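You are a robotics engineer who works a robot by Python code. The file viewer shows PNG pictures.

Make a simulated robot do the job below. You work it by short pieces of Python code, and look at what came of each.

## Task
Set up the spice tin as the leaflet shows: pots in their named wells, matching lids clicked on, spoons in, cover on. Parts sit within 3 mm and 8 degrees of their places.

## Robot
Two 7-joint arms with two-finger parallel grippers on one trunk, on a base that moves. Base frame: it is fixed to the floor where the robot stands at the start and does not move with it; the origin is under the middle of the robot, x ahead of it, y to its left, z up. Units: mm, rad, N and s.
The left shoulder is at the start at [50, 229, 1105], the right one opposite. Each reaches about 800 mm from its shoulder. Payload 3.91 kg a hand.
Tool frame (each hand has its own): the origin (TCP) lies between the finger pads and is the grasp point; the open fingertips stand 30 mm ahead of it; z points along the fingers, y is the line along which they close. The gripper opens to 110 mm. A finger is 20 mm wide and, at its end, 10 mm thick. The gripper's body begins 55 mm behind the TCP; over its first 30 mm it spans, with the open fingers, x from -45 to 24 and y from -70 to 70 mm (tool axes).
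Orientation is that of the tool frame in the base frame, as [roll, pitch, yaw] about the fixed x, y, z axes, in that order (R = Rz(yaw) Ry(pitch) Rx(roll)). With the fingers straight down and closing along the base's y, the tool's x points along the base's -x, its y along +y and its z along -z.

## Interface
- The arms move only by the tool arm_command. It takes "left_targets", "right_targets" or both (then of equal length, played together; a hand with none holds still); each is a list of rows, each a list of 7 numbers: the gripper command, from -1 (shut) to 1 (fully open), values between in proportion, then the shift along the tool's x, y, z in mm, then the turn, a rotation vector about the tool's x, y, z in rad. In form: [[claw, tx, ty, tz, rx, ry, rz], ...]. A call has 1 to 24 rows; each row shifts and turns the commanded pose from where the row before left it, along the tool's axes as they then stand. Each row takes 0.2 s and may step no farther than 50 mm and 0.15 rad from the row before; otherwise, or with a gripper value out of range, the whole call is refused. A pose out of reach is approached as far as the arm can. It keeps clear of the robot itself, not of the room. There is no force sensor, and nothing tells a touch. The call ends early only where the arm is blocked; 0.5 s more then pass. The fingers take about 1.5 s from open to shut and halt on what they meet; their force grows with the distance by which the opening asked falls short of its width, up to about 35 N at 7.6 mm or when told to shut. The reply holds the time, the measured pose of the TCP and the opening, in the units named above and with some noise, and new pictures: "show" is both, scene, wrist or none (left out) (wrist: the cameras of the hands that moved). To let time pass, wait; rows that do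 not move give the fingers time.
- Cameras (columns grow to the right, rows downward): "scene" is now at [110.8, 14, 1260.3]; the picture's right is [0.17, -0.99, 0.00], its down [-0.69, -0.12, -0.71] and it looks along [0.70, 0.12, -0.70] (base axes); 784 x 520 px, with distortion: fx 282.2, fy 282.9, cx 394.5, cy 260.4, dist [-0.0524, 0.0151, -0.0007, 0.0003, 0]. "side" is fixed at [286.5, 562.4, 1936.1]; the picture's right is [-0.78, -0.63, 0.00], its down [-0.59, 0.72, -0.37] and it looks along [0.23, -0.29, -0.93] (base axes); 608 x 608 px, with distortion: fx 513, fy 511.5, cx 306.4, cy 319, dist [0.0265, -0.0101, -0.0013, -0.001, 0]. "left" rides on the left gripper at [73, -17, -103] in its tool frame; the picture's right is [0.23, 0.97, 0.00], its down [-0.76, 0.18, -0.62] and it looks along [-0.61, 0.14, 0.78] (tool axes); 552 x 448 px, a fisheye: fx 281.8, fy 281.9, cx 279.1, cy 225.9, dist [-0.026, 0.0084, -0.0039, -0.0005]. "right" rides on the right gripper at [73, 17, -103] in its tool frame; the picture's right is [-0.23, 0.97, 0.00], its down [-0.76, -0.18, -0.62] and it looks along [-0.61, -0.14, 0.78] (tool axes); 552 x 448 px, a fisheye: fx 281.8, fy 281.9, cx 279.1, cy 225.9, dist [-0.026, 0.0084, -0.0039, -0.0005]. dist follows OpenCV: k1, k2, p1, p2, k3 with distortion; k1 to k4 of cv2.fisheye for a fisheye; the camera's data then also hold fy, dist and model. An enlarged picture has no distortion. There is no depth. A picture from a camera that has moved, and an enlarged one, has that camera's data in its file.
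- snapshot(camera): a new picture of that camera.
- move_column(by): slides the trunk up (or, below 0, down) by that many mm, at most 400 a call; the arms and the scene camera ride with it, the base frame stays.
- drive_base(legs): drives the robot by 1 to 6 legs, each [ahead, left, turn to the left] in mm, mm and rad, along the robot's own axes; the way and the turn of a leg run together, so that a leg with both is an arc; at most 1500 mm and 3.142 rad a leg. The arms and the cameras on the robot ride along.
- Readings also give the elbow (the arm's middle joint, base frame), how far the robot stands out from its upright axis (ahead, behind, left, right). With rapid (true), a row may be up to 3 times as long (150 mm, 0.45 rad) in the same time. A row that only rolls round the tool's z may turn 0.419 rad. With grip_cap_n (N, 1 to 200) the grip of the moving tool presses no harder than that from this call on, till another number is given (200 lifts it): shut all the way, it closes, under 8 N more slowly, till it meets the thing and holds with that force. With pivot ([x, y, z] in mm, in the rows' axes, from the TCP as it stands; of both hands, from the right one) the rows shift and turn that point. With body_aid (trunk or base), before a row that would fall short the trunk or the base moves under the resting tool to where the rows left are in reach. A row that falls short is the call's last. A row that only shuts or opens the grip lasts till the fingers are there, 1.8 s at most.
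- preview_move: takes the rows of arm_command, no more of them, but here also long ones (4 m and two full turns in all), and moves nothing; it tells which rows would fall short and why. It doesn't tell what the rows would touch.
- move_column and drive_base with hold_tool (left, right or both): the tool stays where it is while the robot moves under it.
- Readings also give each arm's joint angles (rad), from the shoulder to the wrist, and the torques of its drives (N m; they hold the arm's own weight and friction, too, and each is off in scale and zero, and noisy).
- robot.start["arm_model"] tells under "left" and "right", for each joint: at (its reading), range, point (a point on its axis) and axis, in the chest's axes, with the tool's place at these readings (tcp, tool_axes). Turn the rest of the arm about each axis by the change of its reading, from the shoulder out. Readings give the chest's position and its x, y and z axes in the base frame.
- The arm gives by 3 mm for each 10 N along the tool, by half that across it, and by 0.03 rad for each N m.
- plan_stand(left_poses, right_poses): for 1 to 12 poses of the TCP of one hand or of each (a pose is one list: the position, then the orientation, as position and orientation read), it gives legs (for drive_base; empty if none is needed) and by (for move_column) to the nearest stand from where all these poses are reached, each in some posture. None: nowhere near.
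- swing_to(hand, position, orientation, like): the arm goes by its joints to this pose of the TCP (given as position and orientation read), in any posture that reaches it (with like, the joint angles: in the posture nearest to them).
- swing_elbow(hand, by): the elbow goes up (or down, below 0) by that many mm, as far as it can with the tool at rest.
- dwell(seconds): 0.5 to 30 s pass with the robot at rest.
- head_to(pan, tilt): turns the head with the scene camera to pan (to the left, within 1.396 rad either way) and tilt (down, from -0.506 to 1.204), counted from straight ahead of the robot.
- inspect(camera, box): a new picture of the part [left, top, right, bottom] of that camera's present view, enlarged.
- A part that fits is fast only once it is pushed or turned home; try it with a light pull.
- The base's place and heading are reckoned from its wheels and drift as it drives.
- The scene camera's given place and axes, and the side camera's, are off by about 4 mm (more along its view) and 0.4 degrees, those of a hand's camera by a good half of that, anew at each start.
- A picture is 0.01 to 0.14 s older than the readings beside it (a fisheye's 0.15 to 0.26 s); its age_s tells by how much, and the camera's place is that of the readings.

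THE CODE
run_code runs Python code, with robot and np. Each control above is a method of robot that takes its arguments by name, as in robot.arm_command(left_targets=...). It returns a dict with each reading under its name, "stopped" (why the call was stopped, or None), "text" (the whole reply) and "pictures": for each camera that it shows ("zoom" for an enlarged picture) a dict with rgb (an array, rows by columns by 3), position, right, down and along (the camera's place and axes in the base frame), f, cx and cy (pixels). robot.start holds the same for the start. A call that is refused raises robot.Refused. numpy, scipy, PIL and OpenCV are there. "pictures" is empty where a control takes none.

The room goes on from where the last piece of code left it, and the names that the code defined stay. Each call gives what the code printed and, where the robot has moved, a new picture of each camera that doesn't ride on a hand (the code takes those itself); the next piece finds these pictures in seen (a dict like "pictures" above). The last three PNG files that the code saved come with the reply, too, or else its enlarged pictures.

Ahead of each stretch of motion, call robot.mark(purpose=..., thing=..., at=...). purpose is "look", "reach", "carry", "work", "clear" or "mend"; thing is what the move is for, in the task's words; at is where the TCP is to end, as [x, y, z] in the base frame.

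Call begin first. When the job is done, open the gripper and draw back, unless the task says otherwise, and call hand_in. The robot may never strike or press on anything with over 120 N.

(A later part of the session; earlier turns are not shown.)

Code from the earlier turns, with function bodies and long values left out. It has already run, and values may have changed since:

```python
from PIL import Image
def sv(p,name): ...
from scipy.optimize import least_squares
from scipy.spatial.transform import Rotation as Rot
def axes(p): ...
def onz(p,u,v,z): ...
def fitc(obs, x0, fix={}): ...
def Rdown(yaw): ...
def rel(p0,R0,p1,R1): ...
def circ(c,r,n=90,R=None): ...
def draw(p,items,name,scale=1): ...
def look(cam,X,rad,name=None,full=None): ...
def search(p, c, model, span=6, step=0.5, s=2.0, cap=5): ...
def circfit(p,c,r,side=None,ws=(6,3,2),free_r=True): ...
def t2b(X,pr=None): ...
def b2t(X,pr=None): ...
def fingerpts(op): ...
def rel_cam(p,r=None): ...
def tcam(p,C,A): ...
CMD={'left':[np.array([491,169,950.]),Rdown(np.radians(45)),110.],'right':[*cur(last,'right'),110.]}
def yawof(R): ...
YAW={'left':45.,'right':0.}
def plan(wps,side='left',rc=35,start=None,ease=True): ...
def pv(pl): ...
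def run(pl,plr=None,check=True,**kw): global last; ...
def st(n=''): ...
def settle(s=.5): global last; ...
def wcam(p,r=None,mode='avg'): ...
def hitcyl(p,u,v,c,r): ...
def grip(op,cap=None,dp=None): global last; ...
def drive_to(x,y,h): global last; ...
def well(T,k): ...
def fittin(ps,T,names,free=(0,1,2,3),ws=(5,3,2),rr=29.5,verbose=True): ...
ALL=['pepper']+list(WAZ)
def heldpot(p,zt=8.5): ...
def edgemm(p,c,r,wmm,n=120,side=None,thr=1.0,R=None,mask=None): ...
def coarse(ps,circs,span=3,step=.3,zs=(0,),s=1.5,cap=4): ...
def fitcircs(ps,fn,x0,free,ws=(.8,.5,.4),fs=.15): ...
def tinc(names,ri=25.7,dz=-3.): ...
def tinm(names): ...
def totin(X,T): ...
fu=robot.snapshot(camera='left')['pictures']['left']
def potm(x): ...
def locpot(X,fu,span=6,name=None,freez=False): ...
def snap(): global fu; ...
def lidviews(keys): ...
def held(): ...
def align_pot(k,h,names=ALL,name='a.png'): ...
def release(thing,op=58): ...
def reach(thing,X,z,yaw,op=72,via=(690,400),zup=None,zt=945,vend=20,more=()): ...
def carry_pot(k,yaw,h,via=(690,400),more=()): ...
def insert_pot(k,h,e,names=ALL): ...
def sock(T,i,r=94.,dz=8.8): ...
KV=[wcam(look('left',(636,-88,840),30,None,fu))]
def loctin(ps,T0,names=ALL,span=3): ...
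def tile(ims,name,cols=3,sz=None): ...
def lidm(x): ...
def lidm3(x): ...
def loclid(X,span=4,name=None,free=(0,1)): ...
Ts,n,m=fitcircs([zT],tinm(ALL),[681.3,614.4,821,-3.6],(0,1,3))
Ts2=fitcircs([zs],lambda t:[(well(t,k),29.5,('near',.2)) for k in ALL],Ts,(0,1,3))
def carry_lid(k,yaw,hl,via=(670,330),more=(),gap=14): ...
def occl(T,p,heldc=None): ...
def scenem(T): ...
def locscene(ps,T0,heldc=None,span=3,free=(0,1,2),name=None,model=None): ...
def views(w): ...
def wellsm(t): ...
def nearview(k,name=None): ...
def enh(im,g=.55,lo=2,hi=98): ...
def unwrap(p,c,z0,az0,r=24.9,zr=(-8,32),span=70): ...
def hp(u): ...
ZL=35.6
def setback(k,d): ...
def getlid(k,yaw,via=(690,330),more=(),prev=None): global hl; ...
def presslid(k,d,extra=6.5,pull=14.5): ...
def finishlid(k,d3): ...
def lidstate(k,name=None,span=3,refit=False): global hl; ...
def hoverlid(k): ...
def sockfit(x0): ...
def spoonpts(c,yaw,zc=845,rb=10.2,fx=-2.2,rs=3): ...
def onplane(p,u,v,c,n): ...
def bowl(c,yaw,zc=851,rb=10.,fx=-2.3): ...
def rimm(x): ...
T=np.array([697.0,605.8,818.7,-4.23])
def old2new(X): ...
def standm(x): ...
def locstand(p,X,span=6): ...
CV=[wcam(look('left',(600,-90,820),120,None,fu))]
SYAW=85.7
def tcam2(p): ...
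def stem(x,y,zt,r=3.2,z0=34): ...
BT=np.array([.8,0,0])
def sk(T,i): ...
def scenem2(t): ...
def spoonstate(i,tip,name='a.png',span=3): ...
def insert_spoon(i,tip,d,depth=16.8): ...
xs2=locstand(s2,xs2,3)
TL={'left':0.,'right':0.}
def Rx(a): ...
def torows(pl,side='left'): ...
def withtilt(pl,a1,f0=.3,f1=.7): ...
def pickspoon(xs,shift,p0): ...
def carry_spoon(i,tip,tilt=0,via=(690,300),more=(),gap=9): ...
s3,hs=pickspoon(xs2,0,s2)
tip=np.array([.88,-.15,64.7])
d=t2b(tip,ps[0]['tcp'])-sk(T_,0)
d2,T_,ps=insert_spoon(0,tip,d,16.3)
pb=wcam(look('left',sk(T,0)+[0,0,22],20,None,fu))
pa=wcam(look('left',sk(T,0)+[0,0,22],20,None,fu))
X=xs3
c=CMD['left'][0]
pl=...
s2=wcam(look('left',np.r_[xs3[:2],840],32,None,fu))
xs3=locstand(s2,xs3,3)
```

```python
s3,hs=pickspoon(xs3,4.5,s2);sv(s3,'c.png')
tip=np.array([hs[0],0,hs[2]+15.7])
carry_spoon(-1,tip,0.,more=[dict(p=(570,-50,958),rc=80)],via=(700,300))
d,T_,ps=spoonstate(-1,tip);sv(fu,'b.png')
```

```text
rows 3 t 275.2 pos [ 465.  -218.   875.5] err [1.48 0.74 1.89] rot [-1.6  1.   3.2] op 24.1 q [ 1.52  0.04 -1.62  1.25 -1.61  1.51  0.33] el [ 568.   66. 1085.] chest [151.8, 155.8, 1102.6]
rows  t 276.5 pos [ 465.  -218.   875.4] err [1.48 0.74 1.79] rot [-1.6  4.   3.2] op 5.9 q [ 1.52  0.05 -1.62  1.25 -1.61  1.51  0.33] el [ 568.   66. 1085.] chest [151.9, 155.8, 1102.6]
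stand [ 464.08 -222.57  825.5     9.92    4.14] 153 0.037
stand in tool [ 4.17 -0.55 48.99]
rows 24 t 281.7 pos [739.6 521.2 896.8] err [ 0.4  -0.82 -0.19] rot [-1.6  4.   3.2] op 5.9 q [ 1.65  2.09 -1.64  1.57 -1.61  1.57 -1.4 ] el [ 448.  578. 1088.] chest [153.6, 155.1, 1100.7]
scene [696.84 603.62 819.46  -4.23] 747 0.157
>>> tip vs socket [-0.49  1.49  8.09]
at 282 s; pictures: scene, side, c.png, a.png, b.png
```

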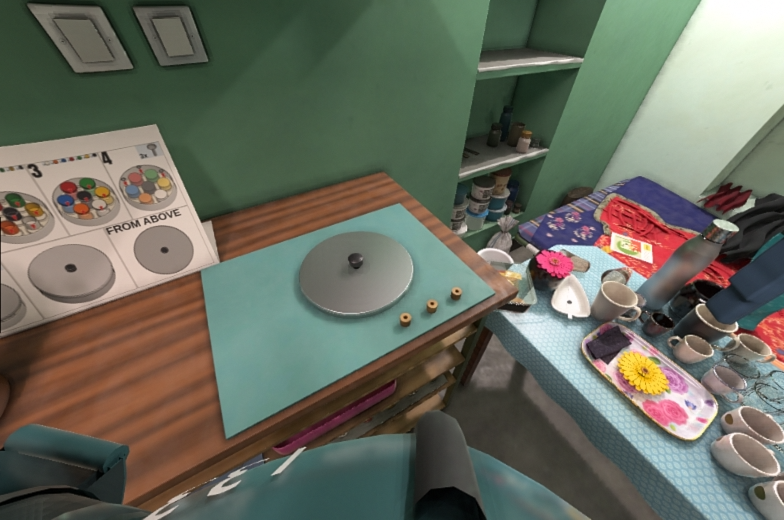

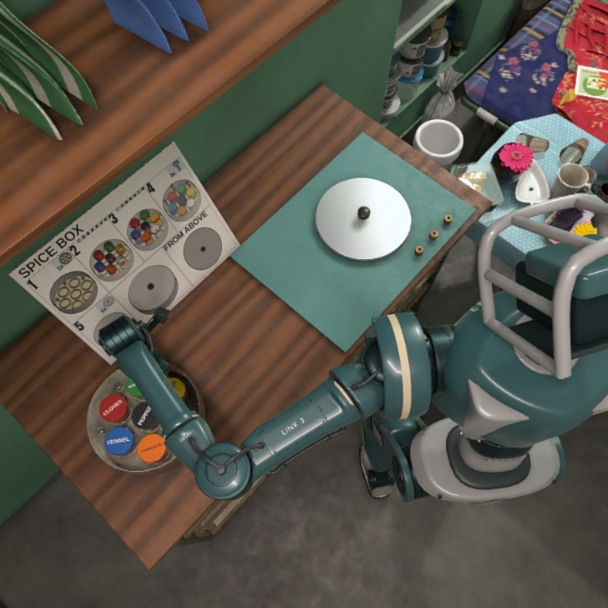

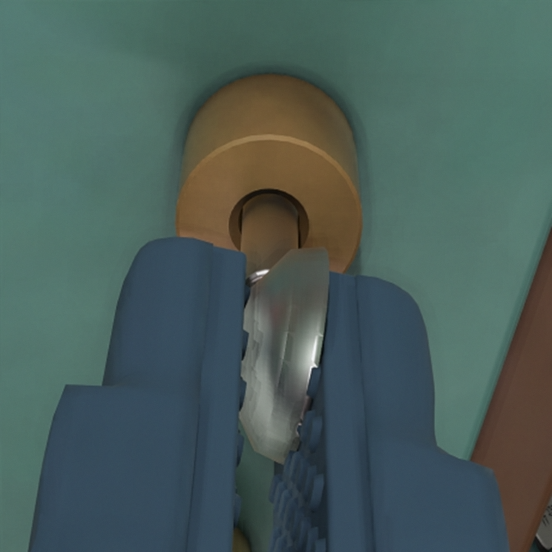

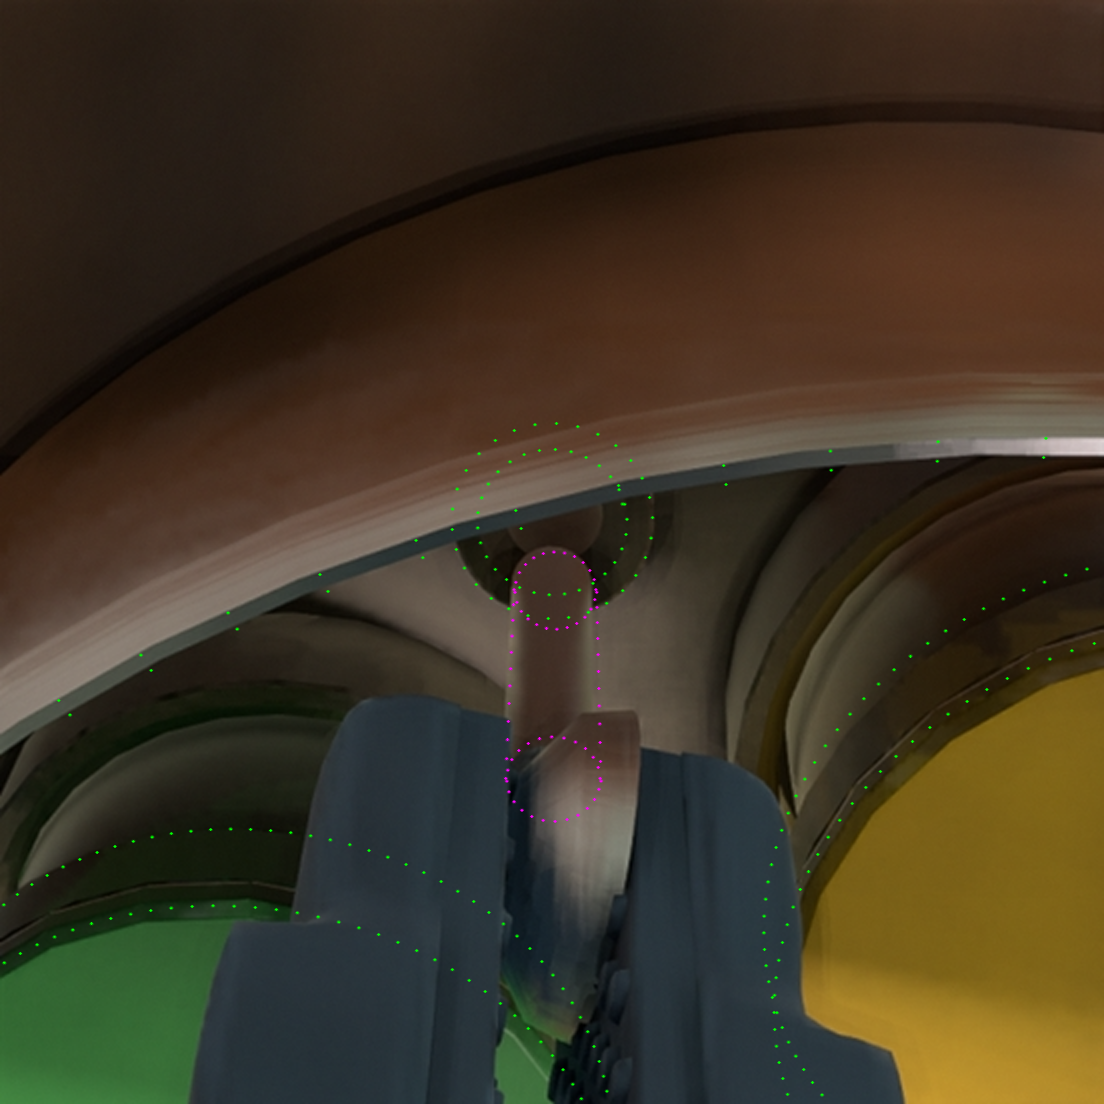

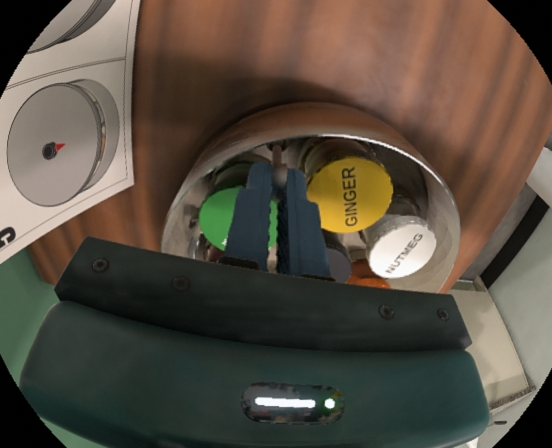

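```python
tip=tip+[.35,-.15,.1];d=t2b(tip,ps[0]['tcp'])-sk(T_,-1);print(d)
d2,T_,ps=insert_spoon(-1,tip,d,16.4)
zs=look('side',(720,530,840),45,'b.png')
```

```text
[-0.37  1.13  7.99]
rows 6 t 283.8 pos [739.8 520.6 872.7] err [ 0.29 -0.46  0.1 ] rot [-2.6  2.   3.2] op 5.9 q [ 1.65  2.09 -1.72  1.57 -1.61  1.49 -1.39] el [ 449.  576. 1086.] chest [153.6, 155.0, 1100.7]
scene [698.27 604.85 819.75  -4.23] 438 0.197
>>> tip vs socket [ -0.78  -0.19 -16.64]
[-0.62, -1.34, 6.17, 0.17, 0.07, -0.03, -0.01]
at 284 s; pictures: scene, side, a.png, b.png
```

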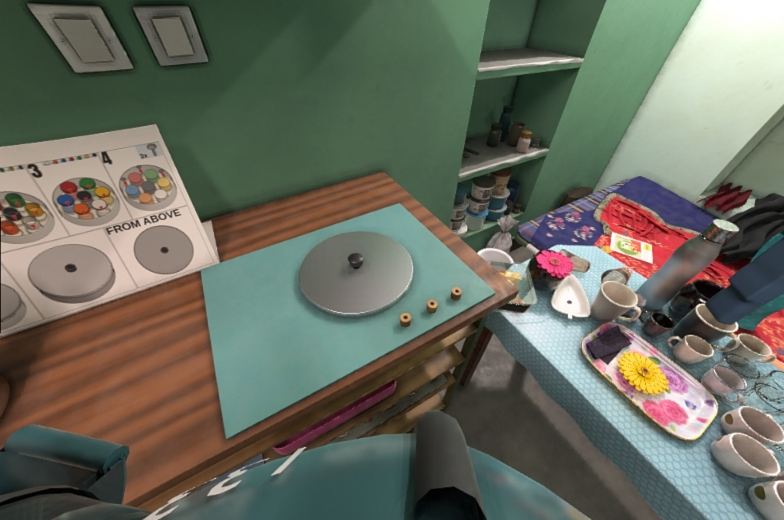

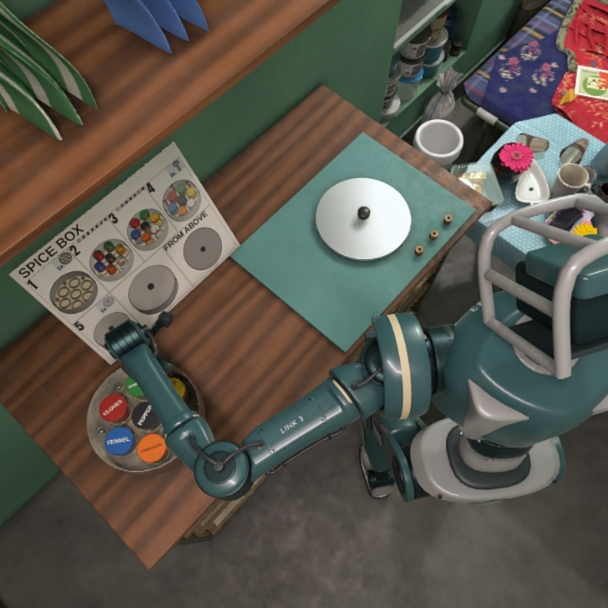

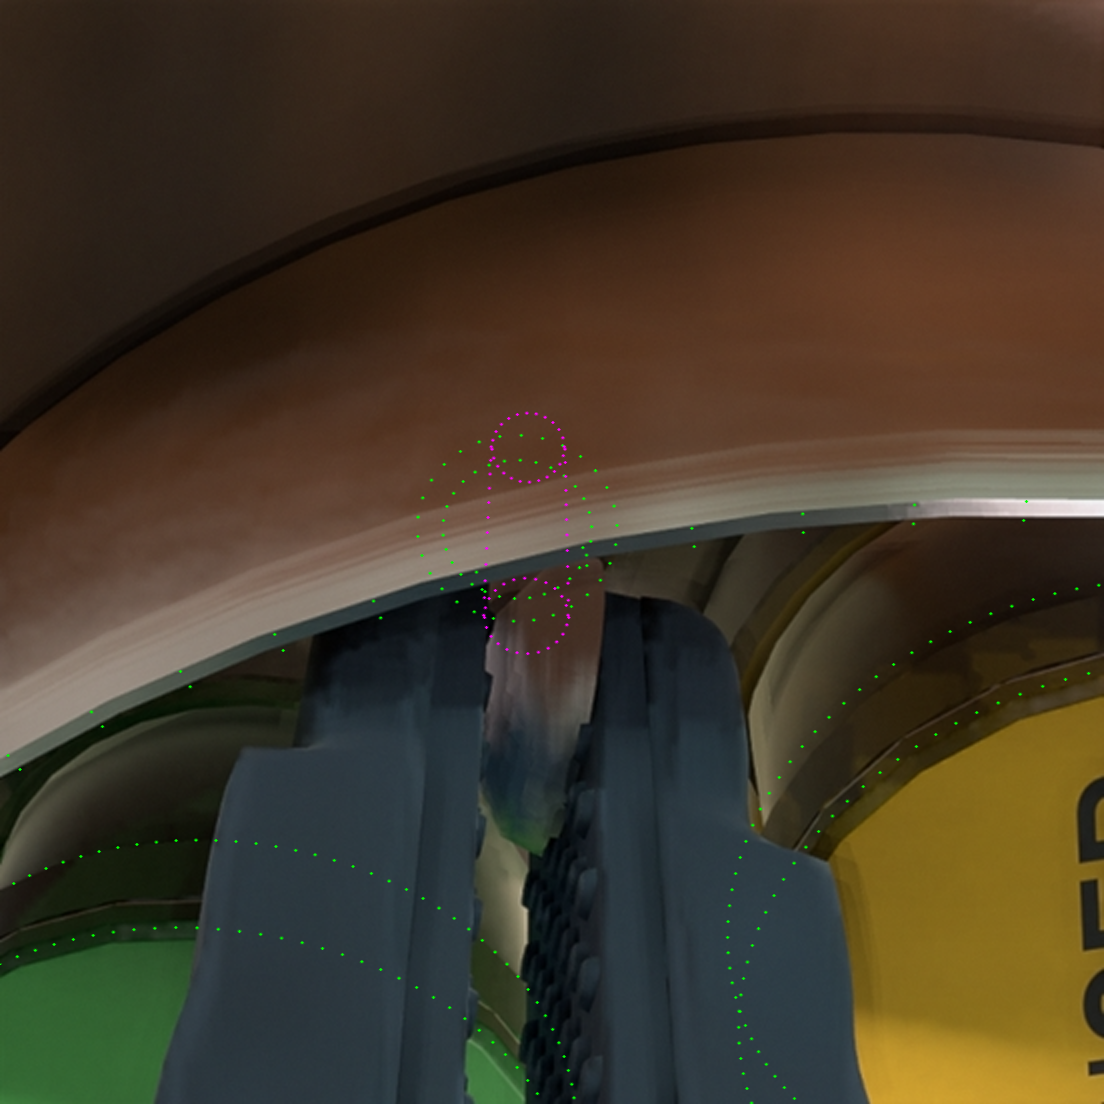

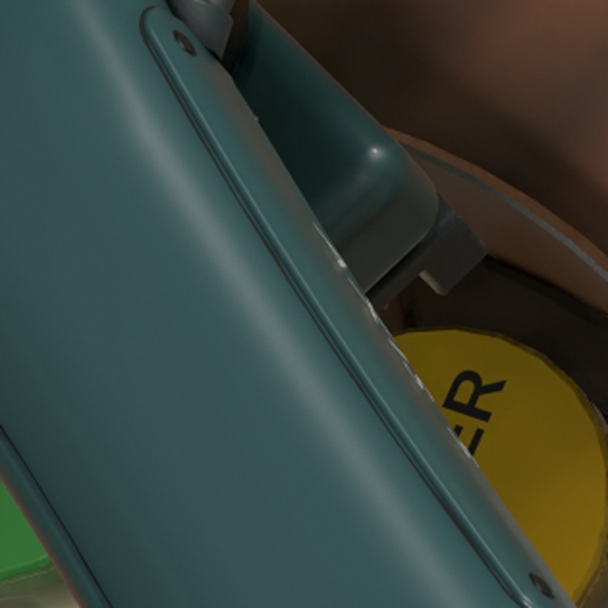

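```python
pb=wcam(look('left',sk(T,-1)+[0,0,22],20,None,fu))
release('spoon',10.5);settle();snap()
pa=wcam(look('left',sk(T,-1)+[0,0,22],20,None,fu));tile([enh(pb['rgb'],.8),enh(pa['rgb'],.8)],'c.png',2)
tile([enh(p['rgb'],.7) for p in KV]+[CV[0]['rgb'],enh(look('scene',(636,-90,835),32)['rgb'][:,130:651],.7)],'a.png',3,500)
zc=look('scene',(636,-90,815),135,'b.png')
```

```text
rows  t 284.9 pos [739.8 520.6 872.8] err [ 0.29 -0.46  0.2 ] rot [-1.6  2.   3.2] op 10.7 q [ 1.65  2.09 -1.72  1.57 -1.61  1.49 -1.39] el [ 449.  576. 1086.] chest [153.6, 155.0, 1100.7]
at 285 s; pictures: scene, side, c.png, a.png, b.png
```

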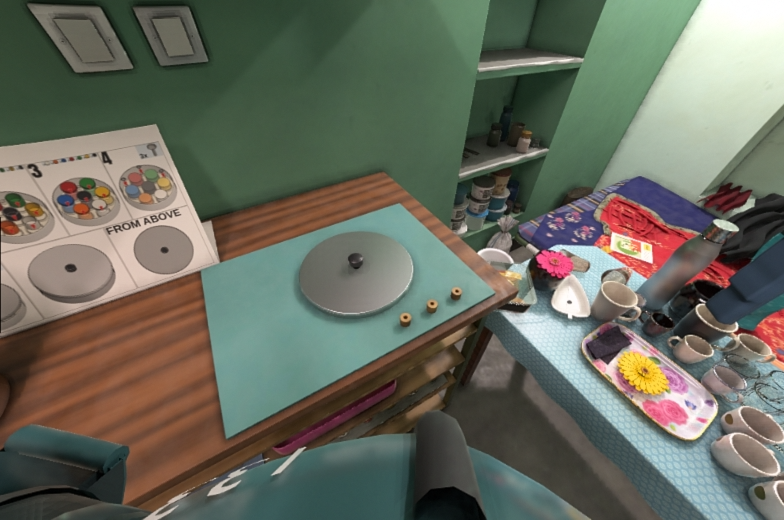

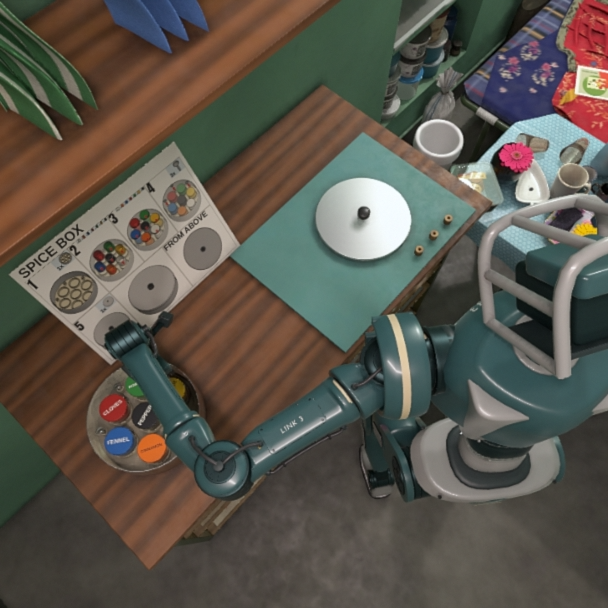

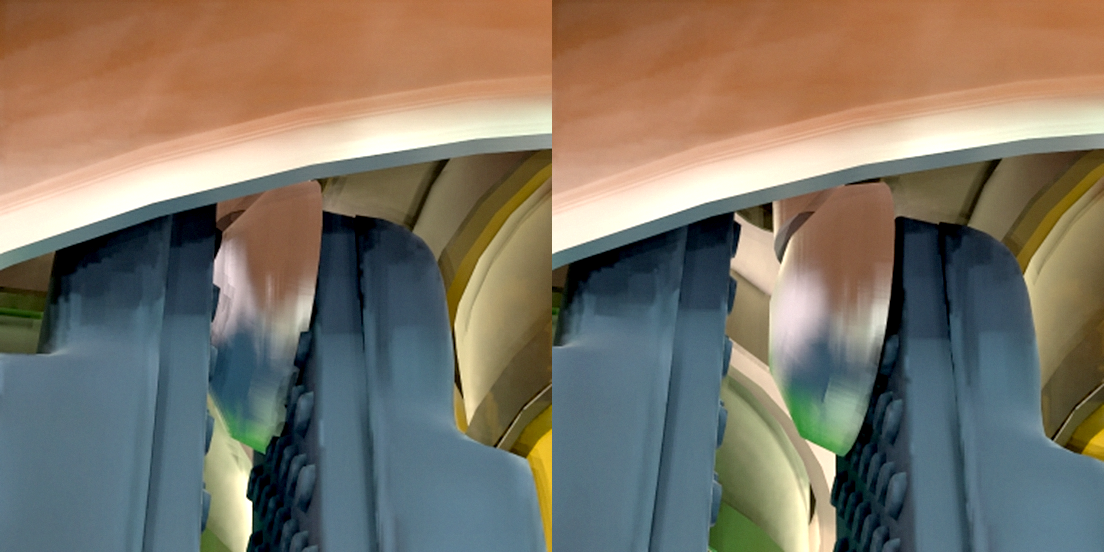

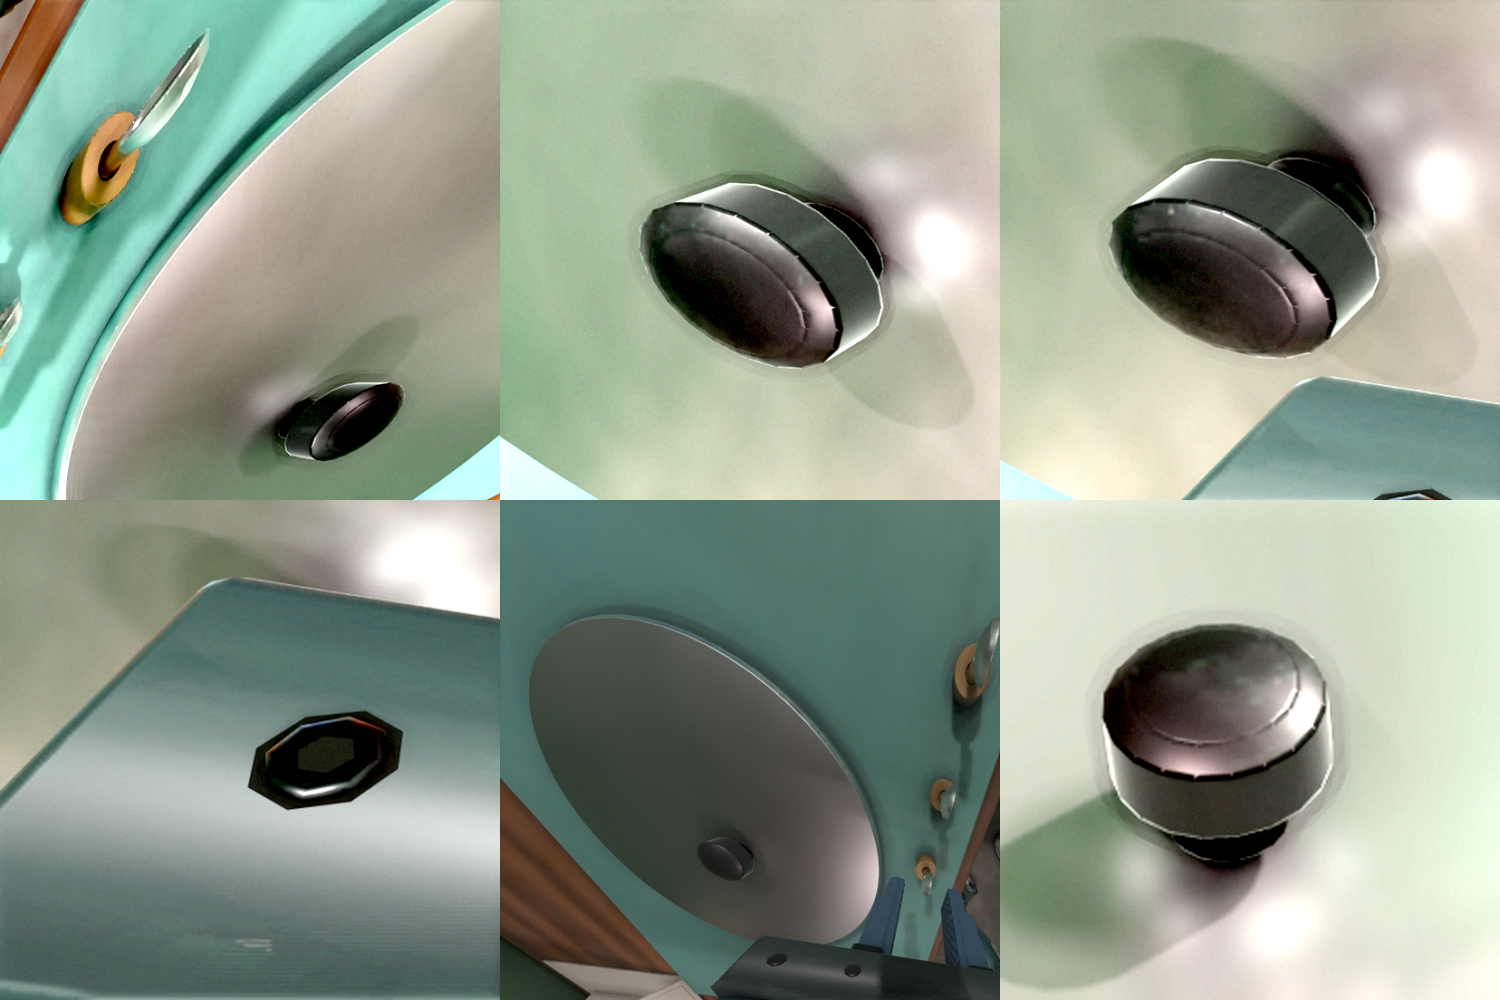

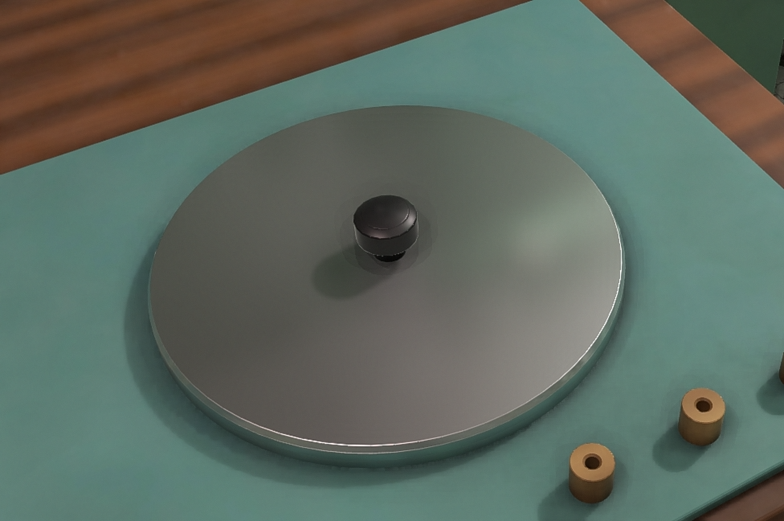

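```python
k_=552/500
up1=[(u*k_,v*k_) for u,v in [(152,210),(205,205),(272,237),(320,282),(341,328),(332,358),(282,366),(140,242)]]
up2=[(u*k_,v*k_) for u,v in [(124,213),(160,199),(225,213),(293,252),(334,305),(328,342),(282,357),(111,245)]]
lo1=[(u*k_,v*k_) for u,v in [(231,184),(255,185),(300,203),(352,250),(381,292),(378,318)]]
lo2=[(u*k_,v*k_) for u,v in [(180,167),(210,159),(268,168),(338,208),(375,252),(378,278)]]
U=fitc([(KV[1],up1),(KV[2],up2)],[636,-90,845,15]);print(U)
def zfor(ob,c,r):
    s=least_squares(lambda z:[np.hypot(*(onz(p,u,v,z[0])[:2]-c))-r for p,pts in ob for u,v in pts],[835.]);return s.x,s.fun.std()
print(zfor([(KV[1],lo1),(KV[2],lo2)],U[0][:2],U[0][3]))
def covm(x): return [(np.array(x[:3]),x[3],('far',0)),(np.array([x[0],x[1],x[4]]),x[3],('near',.5))]
for z in (816,818,820,822):
    x0=np.array([U[0][0],U[0][1],z,119,806.7]);
    c=circfit(CV[0],x0[:3],119,('far',0),ws=(12,5,2));print(z,c[0],c[1],c[3])
```

```text
(array([635.25, -92.98, 846.83,  15.69]), np.float64(0.27258676470420773))
(array([835.07]), np.float64(0.438609590828454))
816 [639.77 -91.3  816.  ] 122.8685591600917 0.05947867481472713
818 [637.77 -92.18 818.  ] 121.83690865449557 0.09665865637342108
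820 [636.52 -93.22 820.  ] 120.1117892747859 0.05020659567497887
822 [634.69 -94.09 822.  ] 118.95441392978306 0.07797271283715901
at 285 s; pictures: none, as the robot has not moved
```

```python
X=np.array([635.2,-93.2]);robot.mark(purpose='reach',thing='cover',at=[635.2,-93.2,856.]);c=CMD['left'][0]
run(plan([dict(p=(c[0],c[1],902),v=20,rc=0),dict(p=(c[0],c[1],928),rc=20),dict(p=(690,250,928),op=56,rc=150),dict(p=(X[0],X[1],928),rc=30),dict(p=(X[0],X[1],888),v=20)]));settle()
snap();sv(fu,'a.png')
kp=wcam(look('left',(635.2,-93,840),30,None,fu))
def knobm(x): return [(np.array(x[:3]),x[3],None),(np.array(x[:3])-[0,0,11.7],x[3],('near',.4))]
x0=np.array([635.2,-93,846.8,15.5]);x0[:3]+=coarse([kp],knobm(x0),span=4,step=.3);xk,n,m=fitcircs([kp],knobm,x0,(0,1,3));print(xk,n,m)
draw(kp,[(circ(c,r,40),(0,255,0)) for c,r,_ in knobm(xk)],'b.png')
zs=look('side',(680,614,840),125,'c.png')
```

```text
rows 18 t 289.5 pos [635.3 -93.  888.3] err [0.1 0.2 0.3] rot [-2.6  2.   2.2] op 55.4 q [ 1.56  0.59 -1.63  1.49 -1.57  1.5   0.03] el [ 648.  205. 1101.] chest [152.8, 156.0, 1103.9]
[635.39 -92.65 846.8   15.92] 164 0.051
at 290 s; pictures: scene, side, a.png, b.png, c.png
```

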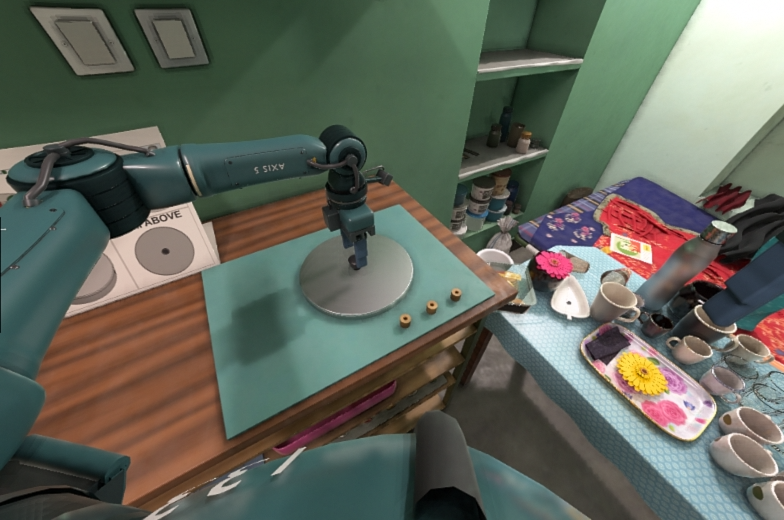

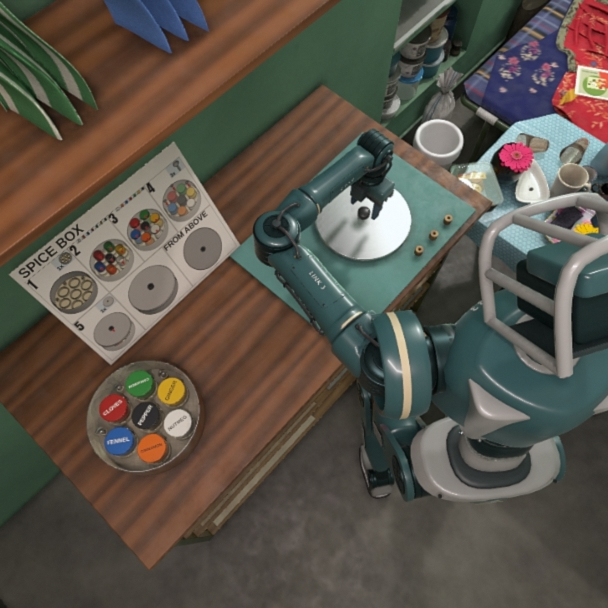

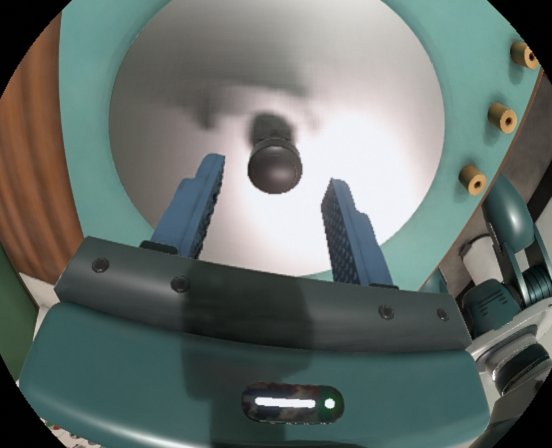

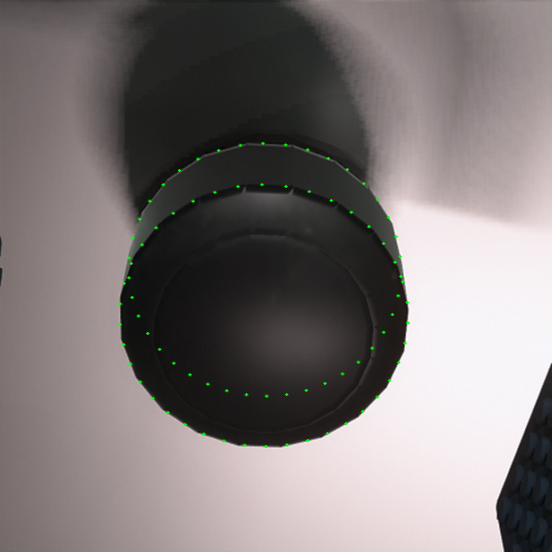

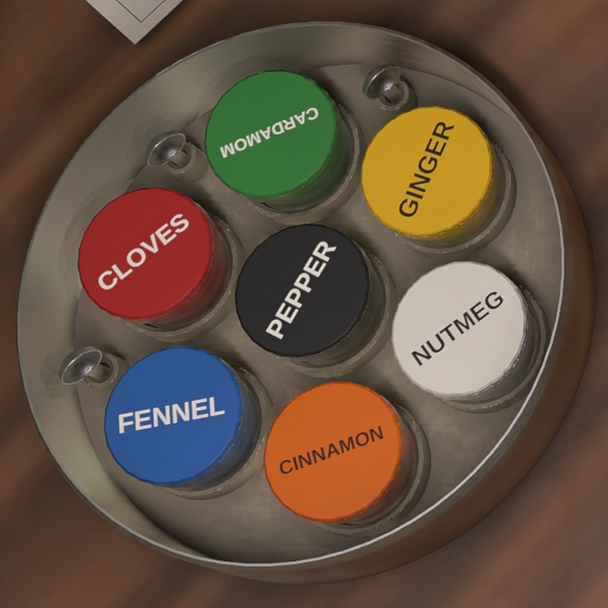

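```python
Ts3,n,m=fitcircs([zs],lambda t:[(well(t,k),29.5,('near',.2)) for k in ALL],Ts,(0,1,3));print('tin side',Ts3,'was',Ts2[0],n,m)
for k in ALL:
    X=well(Ts3,k)+[0,0,ZL];x,n,m=fitcircs([zs],lambda x:lidm3(x)[:1],X,(0,1),ws=(1.5,1,.6));print(k,(x-X)[:2],m)
ims=[]
for i in (-1,0,1):
    c=sk(Ts3,i);p=look('side',c+[0,0,20],22);zc_=c[2]-16.3+43
    draw(p,[(bowl(c[:2],Ts3[3],zc=zc_,fx=-3.2)[0],(0,255,0)),(circ(c,7.7,30),(0,255,255))],'a.png');ims.append(np.array(Image.open('a.png')))
tile(ims,'a.png',3,520)
RS=fitcircs([zs],lambda x:[(np.array(x[:3]),x[3],('far',.1)),(np.array(x[:3]),x[4],('near',.1))],[Ts3[0],Ts3[1],869.5,115.4,114.3],(0,1,3,4));print('rim side',RS)
cv=[wcam(look('left',(635.4+dx,-92.7+dy,821),55,None,fu)) for dx,dy in ((110,0),(-110,0),(80,-80),(-80,-80),(80,80),(-80,80))]
for z in (819,821,823):
    print(z,fitcircs(cv,lambda x:[(np.array(x[:3]),x[3],None)],[635.4,-92.7,z,119.5-(z-821)*.7],(0,1,3),ws=(2.5,1,.5)))
zcv=look('side',(627,-85,821),135,'b.png')
print(fitcircs([zcv],lambda x:[(np.array(x[:3]),x[3],('far',0))],[629,-86,823.3,119.5],(0,1,3),ws=(5,2,1)))
tile([p['rgb'] for p in cv],'c.png',3,450)
```

```text
tin side [681.16 614.26 821.    -3.62] was [681.14 614.26 821.    -3.6 ] 276 0.121
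pepper [-0.   -0.49] 0.115
cloves [ 0.21 -0.79] 0.1
fennel [-0.24 -0.14] 0.103
cinnamon [ 0.95 -0.43] 0.086
nutmeg [0.06 0.47] 0.093
ginger [-0.3  -0.12] 0.085
cardamom [ 0.7  -0.13] 0.185
rim side (array([680.99, 614.17, 869.5 , 115.42, 114.13]), 93, 0.084)
819 (array([635.04, -91.75, 819.  , 122.1 ]), 132, 0.07)
821 (array([635.16, -92.62, 821.  , 120.68]), 132, 0.062)
823 (array([635.27, -93.49, 823.  , 119.26]), 132, 0.072)
(array([628.28, -84.2 , 823.3 , 120.11]), 47, 0.182)
at 290 s; pictures: a.png, b.png, c.png
```

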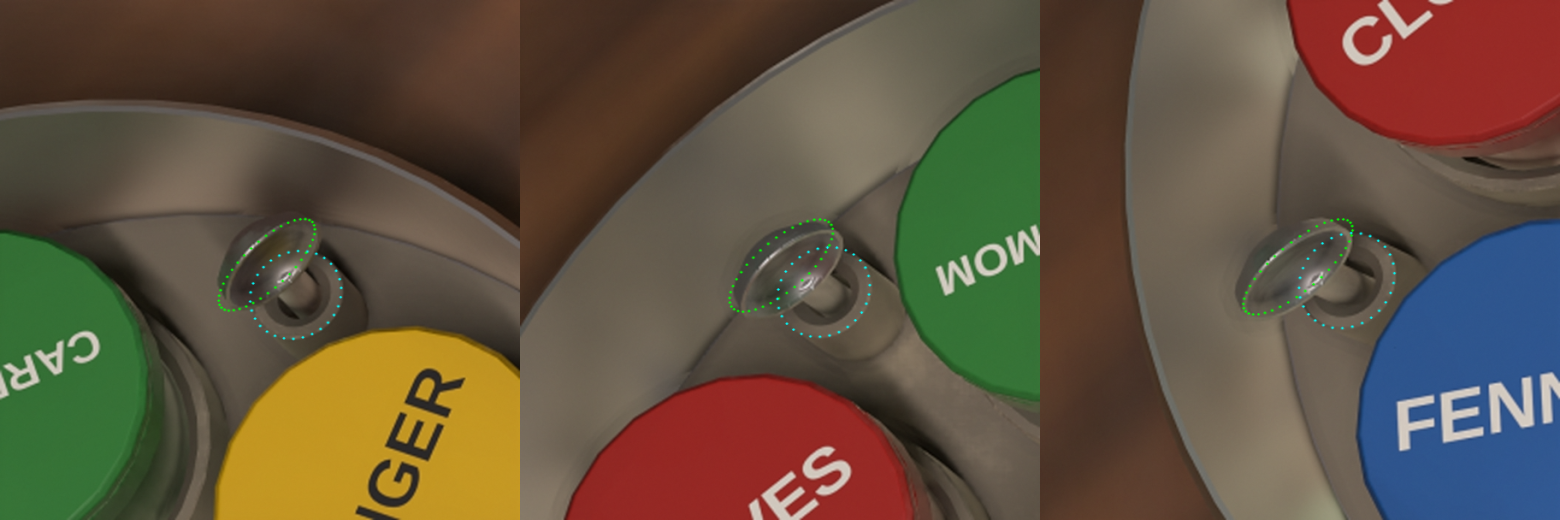

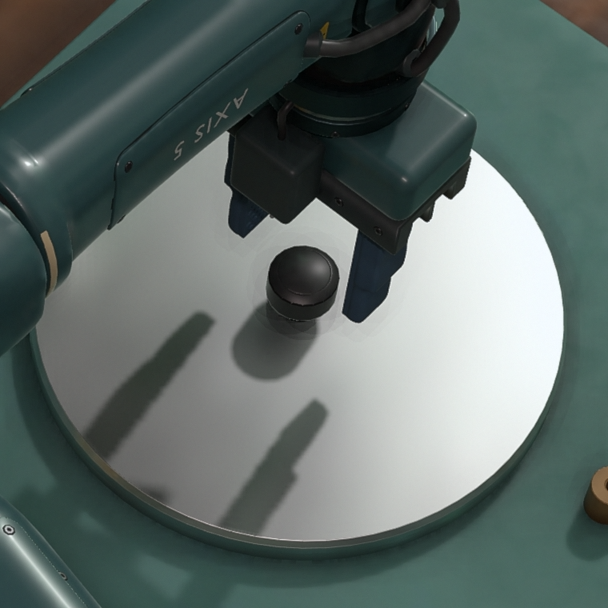

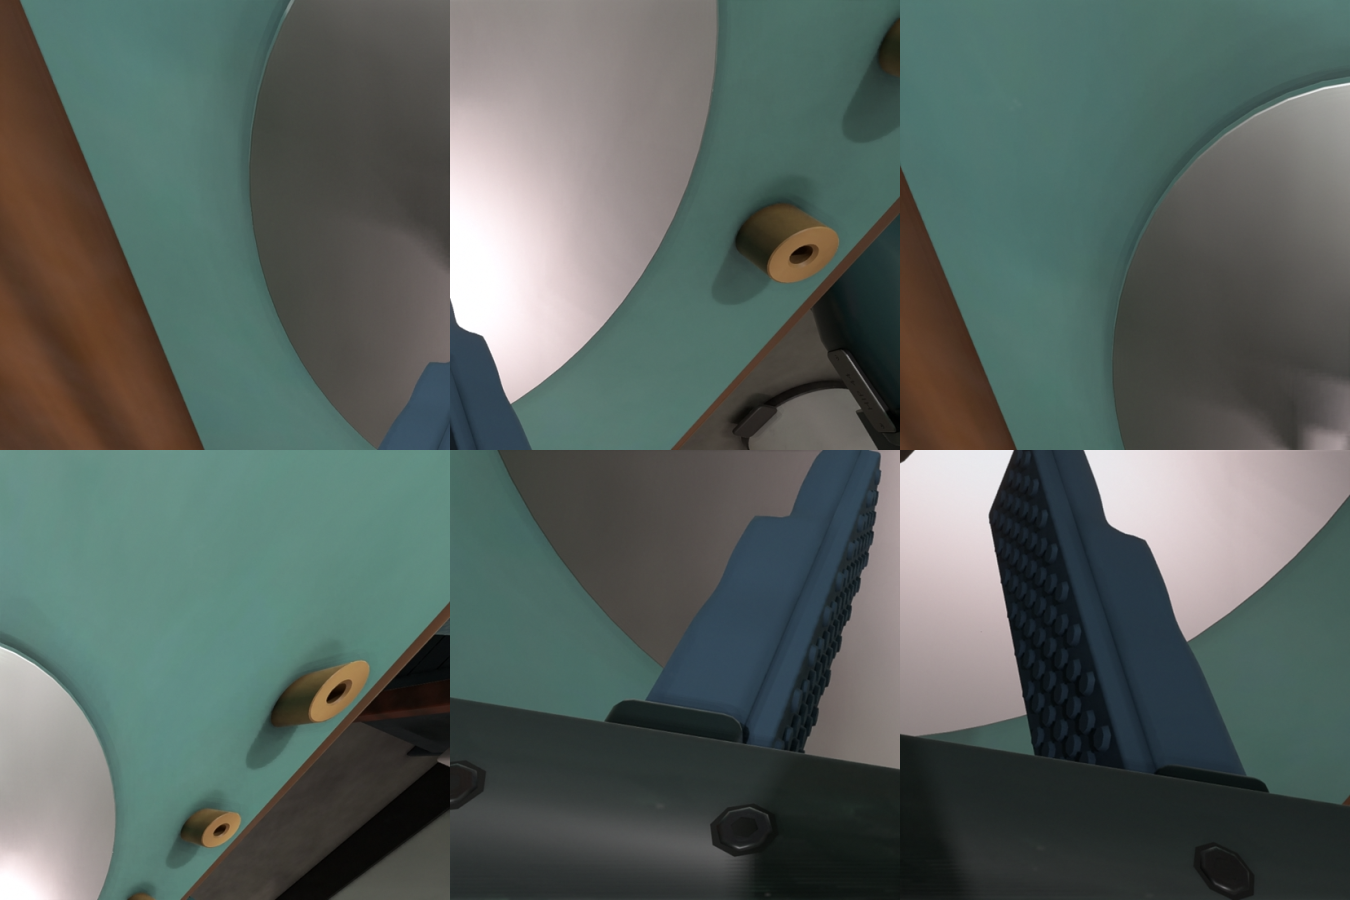

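```python
def covviews():
    snap();return [tcam2(wcam(look('left',t2b((dx,dy,35)),55,None,fu))) for dx,dy in ((0,110),(0,-110),(80,-80),(80,80),(-60,95),(-60,-95))]
def fitcov(qs,x0):
    x=np.array(x0,float)
    for w in (3,1.5,.7):
        Rr=Rot.from_rotvec([x[3],x[4],0]).as_matrix();ob=[(q,edgemm(q,x[:3],120.4,w,240,R=Rr,thr=2)) for q in qs]
        def f(y):
            n=Rot.from_rotvec([y[3],y[4],0]).as_matrix()[:,2];o=[]
            for q,uv in ob:
                if len(uv):
                    dd=np.c_[(uv[:,0]-q['cx'])/q['f'],(uv[:,1]-q['cy'])/q['f'],np.ones(len(uv))]@axes(q);o_=q['position'];X=o_+dd*(((y[:3]-o_)@n)/(dd@n))[:,None]
                    o.append(np.linalg.norm(X-y[:3],axis=1)-120.4)
            return np.concatenate(o)
        s=least_squares(f,x,loss='cauchy',f_scale=.2,x_scale=[1,1,1,.01,.01]);x=s.x
    print('cover in tool',x[:3],'tilt mrad',x[3:]*1000,len(s.fun),np.median(np.abs(s.fun)).round(3));return x
err=kp['tcp'][0]-CMD['left'][0];c=np.array([635.3,-92.7,856.5])-err
run(plan([dict(p=c,v=14,op=48)]));grip(0,35);settle()
hc0=fitcov(covviews(),[0,0,35,0,0])
R=Rdown(np.radians(YAW['left']));tgt=np.array([697.3,605.3,867.2+8])-R@np.array([hc0[0],hc0[1],hc0[2]+14.6])-[.6,-.2,0]
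robot.mark(purpose='carry',thing='cover',at=[float(tgt[0]),float(tgt[1]),float(tgt[2]-20)])
run(plan([dict(p=(c[0],c[1],945),v=30,rc=50),dict(p=(690,250,945),rc=150,v=40),dict(p=(tgt[0],tgt[1],945),rc=12,v=40),dict(p=tgt,v=12)]));settle(1.0)
hc=fitcov(covviews(),hc0);sv(fu,'a.png')
zs=look('side',(683,614,865),135,'b.png')
```

```text
rows 3 t 291.0 pos [635.9 -93.  856.1] err [0.39 0.72 0.2 ] rot [-2.6  4.   2.2] op 48.4 q [ 1.5   0.58 -1.65  1.48 -1.61  1.44  0.03] el [ 648.  205. 1084.] chest [152.7, 156.0, 1103.9]
rows  t 291.7 pos [635.9 -93.4 856.4] err [0.39 0.32 0.5 ] rot [-2.6  4.   2.2] op 31.2 q [ 1.5   0.58 -1.65  1.48 -1.61  1.45  0.03] el [ 648.  205. 1084.] chest [152.8, 156.0, 1103.9]
cover in tool [-0.25 -0.29 34.54] tilt mrad [ 0.95 -1.32] 302 0.069
rows 22 t 297.0 pos [696.6 607.  926.4] err [0.21 1.73 2.06] rot [-2.6  2.   2.2] op 31.2 q [ 1.62  2.25 -1.53  1.49 -1.6   1.65 -1.63] el [ 398.  592. 1095.] chest [152.1, 155.3, 1102.5]
cover in tool [-0.49 -0.46 34.43] tilt mrad [-2.46  0.78] 300 0.084
at 298 s; pictures: scene, side, a.png, b.png
```

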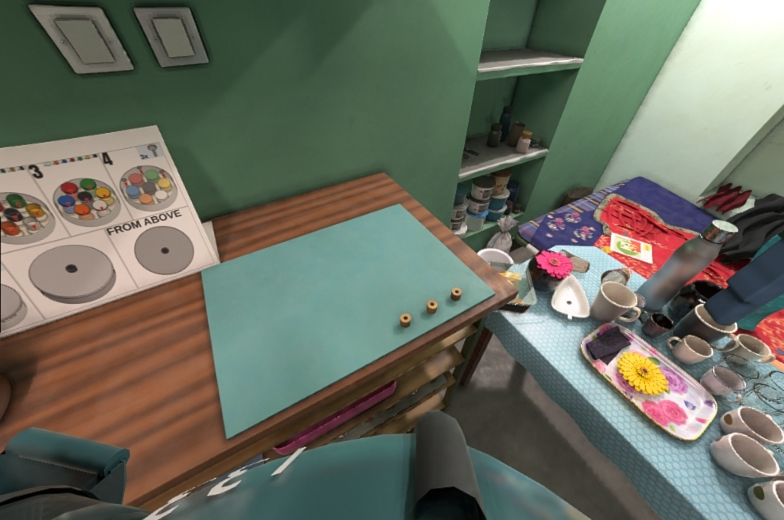

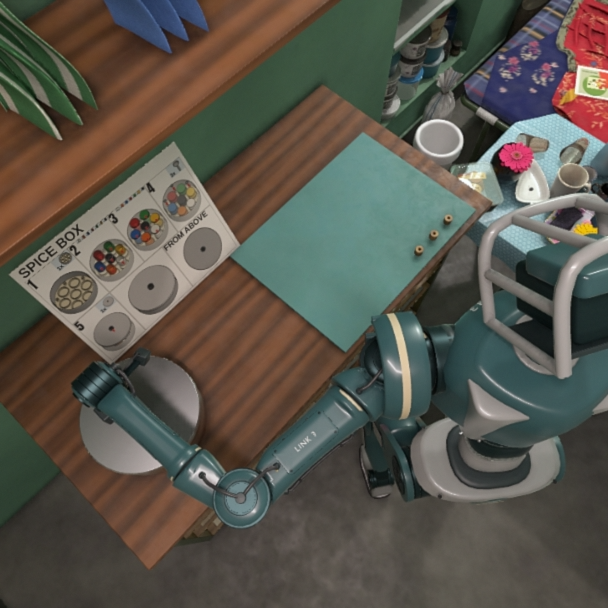

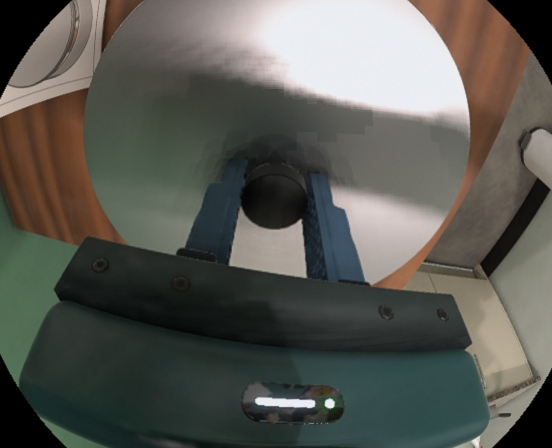

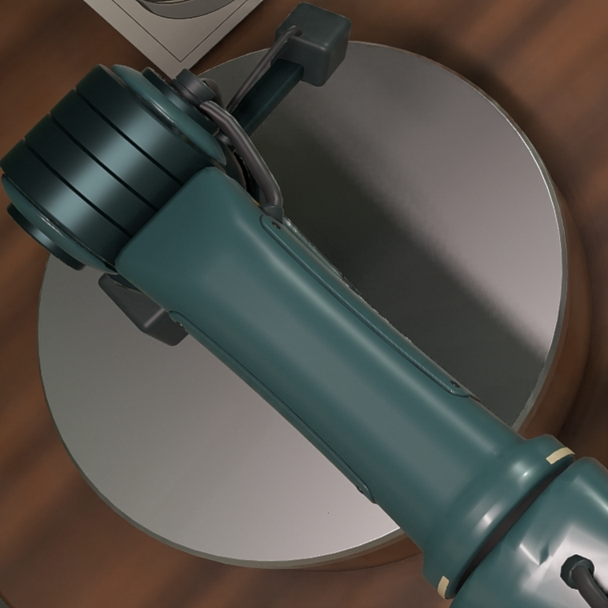

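```python
def covstate(name='a.png'):
    snap();pw=wcam(look('left',t2b((0,0,20)),30,None,fu));Xa=t2b(hc[:3],pw['tcp']);print('arm: cover',Xa,'offset',Xa[:2]-[697.3,605.3],'top above rim',Xa[2]-867.2)
    zsd=Xa[2]+2.3
    ps=[look('side',(681+dx,614+dy,zsd),50) for dx,dy in ((0,115),(0,-115),(-85,-80),(80,90),(-60,100),(60,-100),(-115,-10))]
    fn=lambda x:[(np.array(x[:3]),x[3],('far',-.05)),(np.array(x[:3])+[0,0,x[5]],x[4],None)]
    x0=np.array([681,614,zsd,120.4,118.4,1.8]);x0[:3]+=coarse(ps,fn(x0),span=4,step=.4)
    x,n,m=fitcircs(ps,fn,x0,(0,1,3,4),ws=(1.2,.8,.5));print('side',x,n,m,'offset',x[:2]-RS[0][:2])
    ims=[]
    for p in ps[:6]:
        draw(p,[(circ(c,r,240),col) for (c,r,_),col in zip(fn(x),((0,255,0),(255,0,255)))]+[(circ((681.1,614.2,821-14.5),115.4,240),(0,255,255))],name);ims.append(np.array(Image.open(name)))
    tile(ims,name,3,500);return x,Xa,ps
xc,Xa,pss=covstate()
```

```text
arm: cover [696.91 606.88 889.84] offset [-0.39  1.58] top above rim 22.635689692023675
side [680.35 614.06 892.14 120.48 118.84   1.8 ] 127 0.058 offset [-0.64 -0.1 ]
at 298 s; pictures: a.png
```

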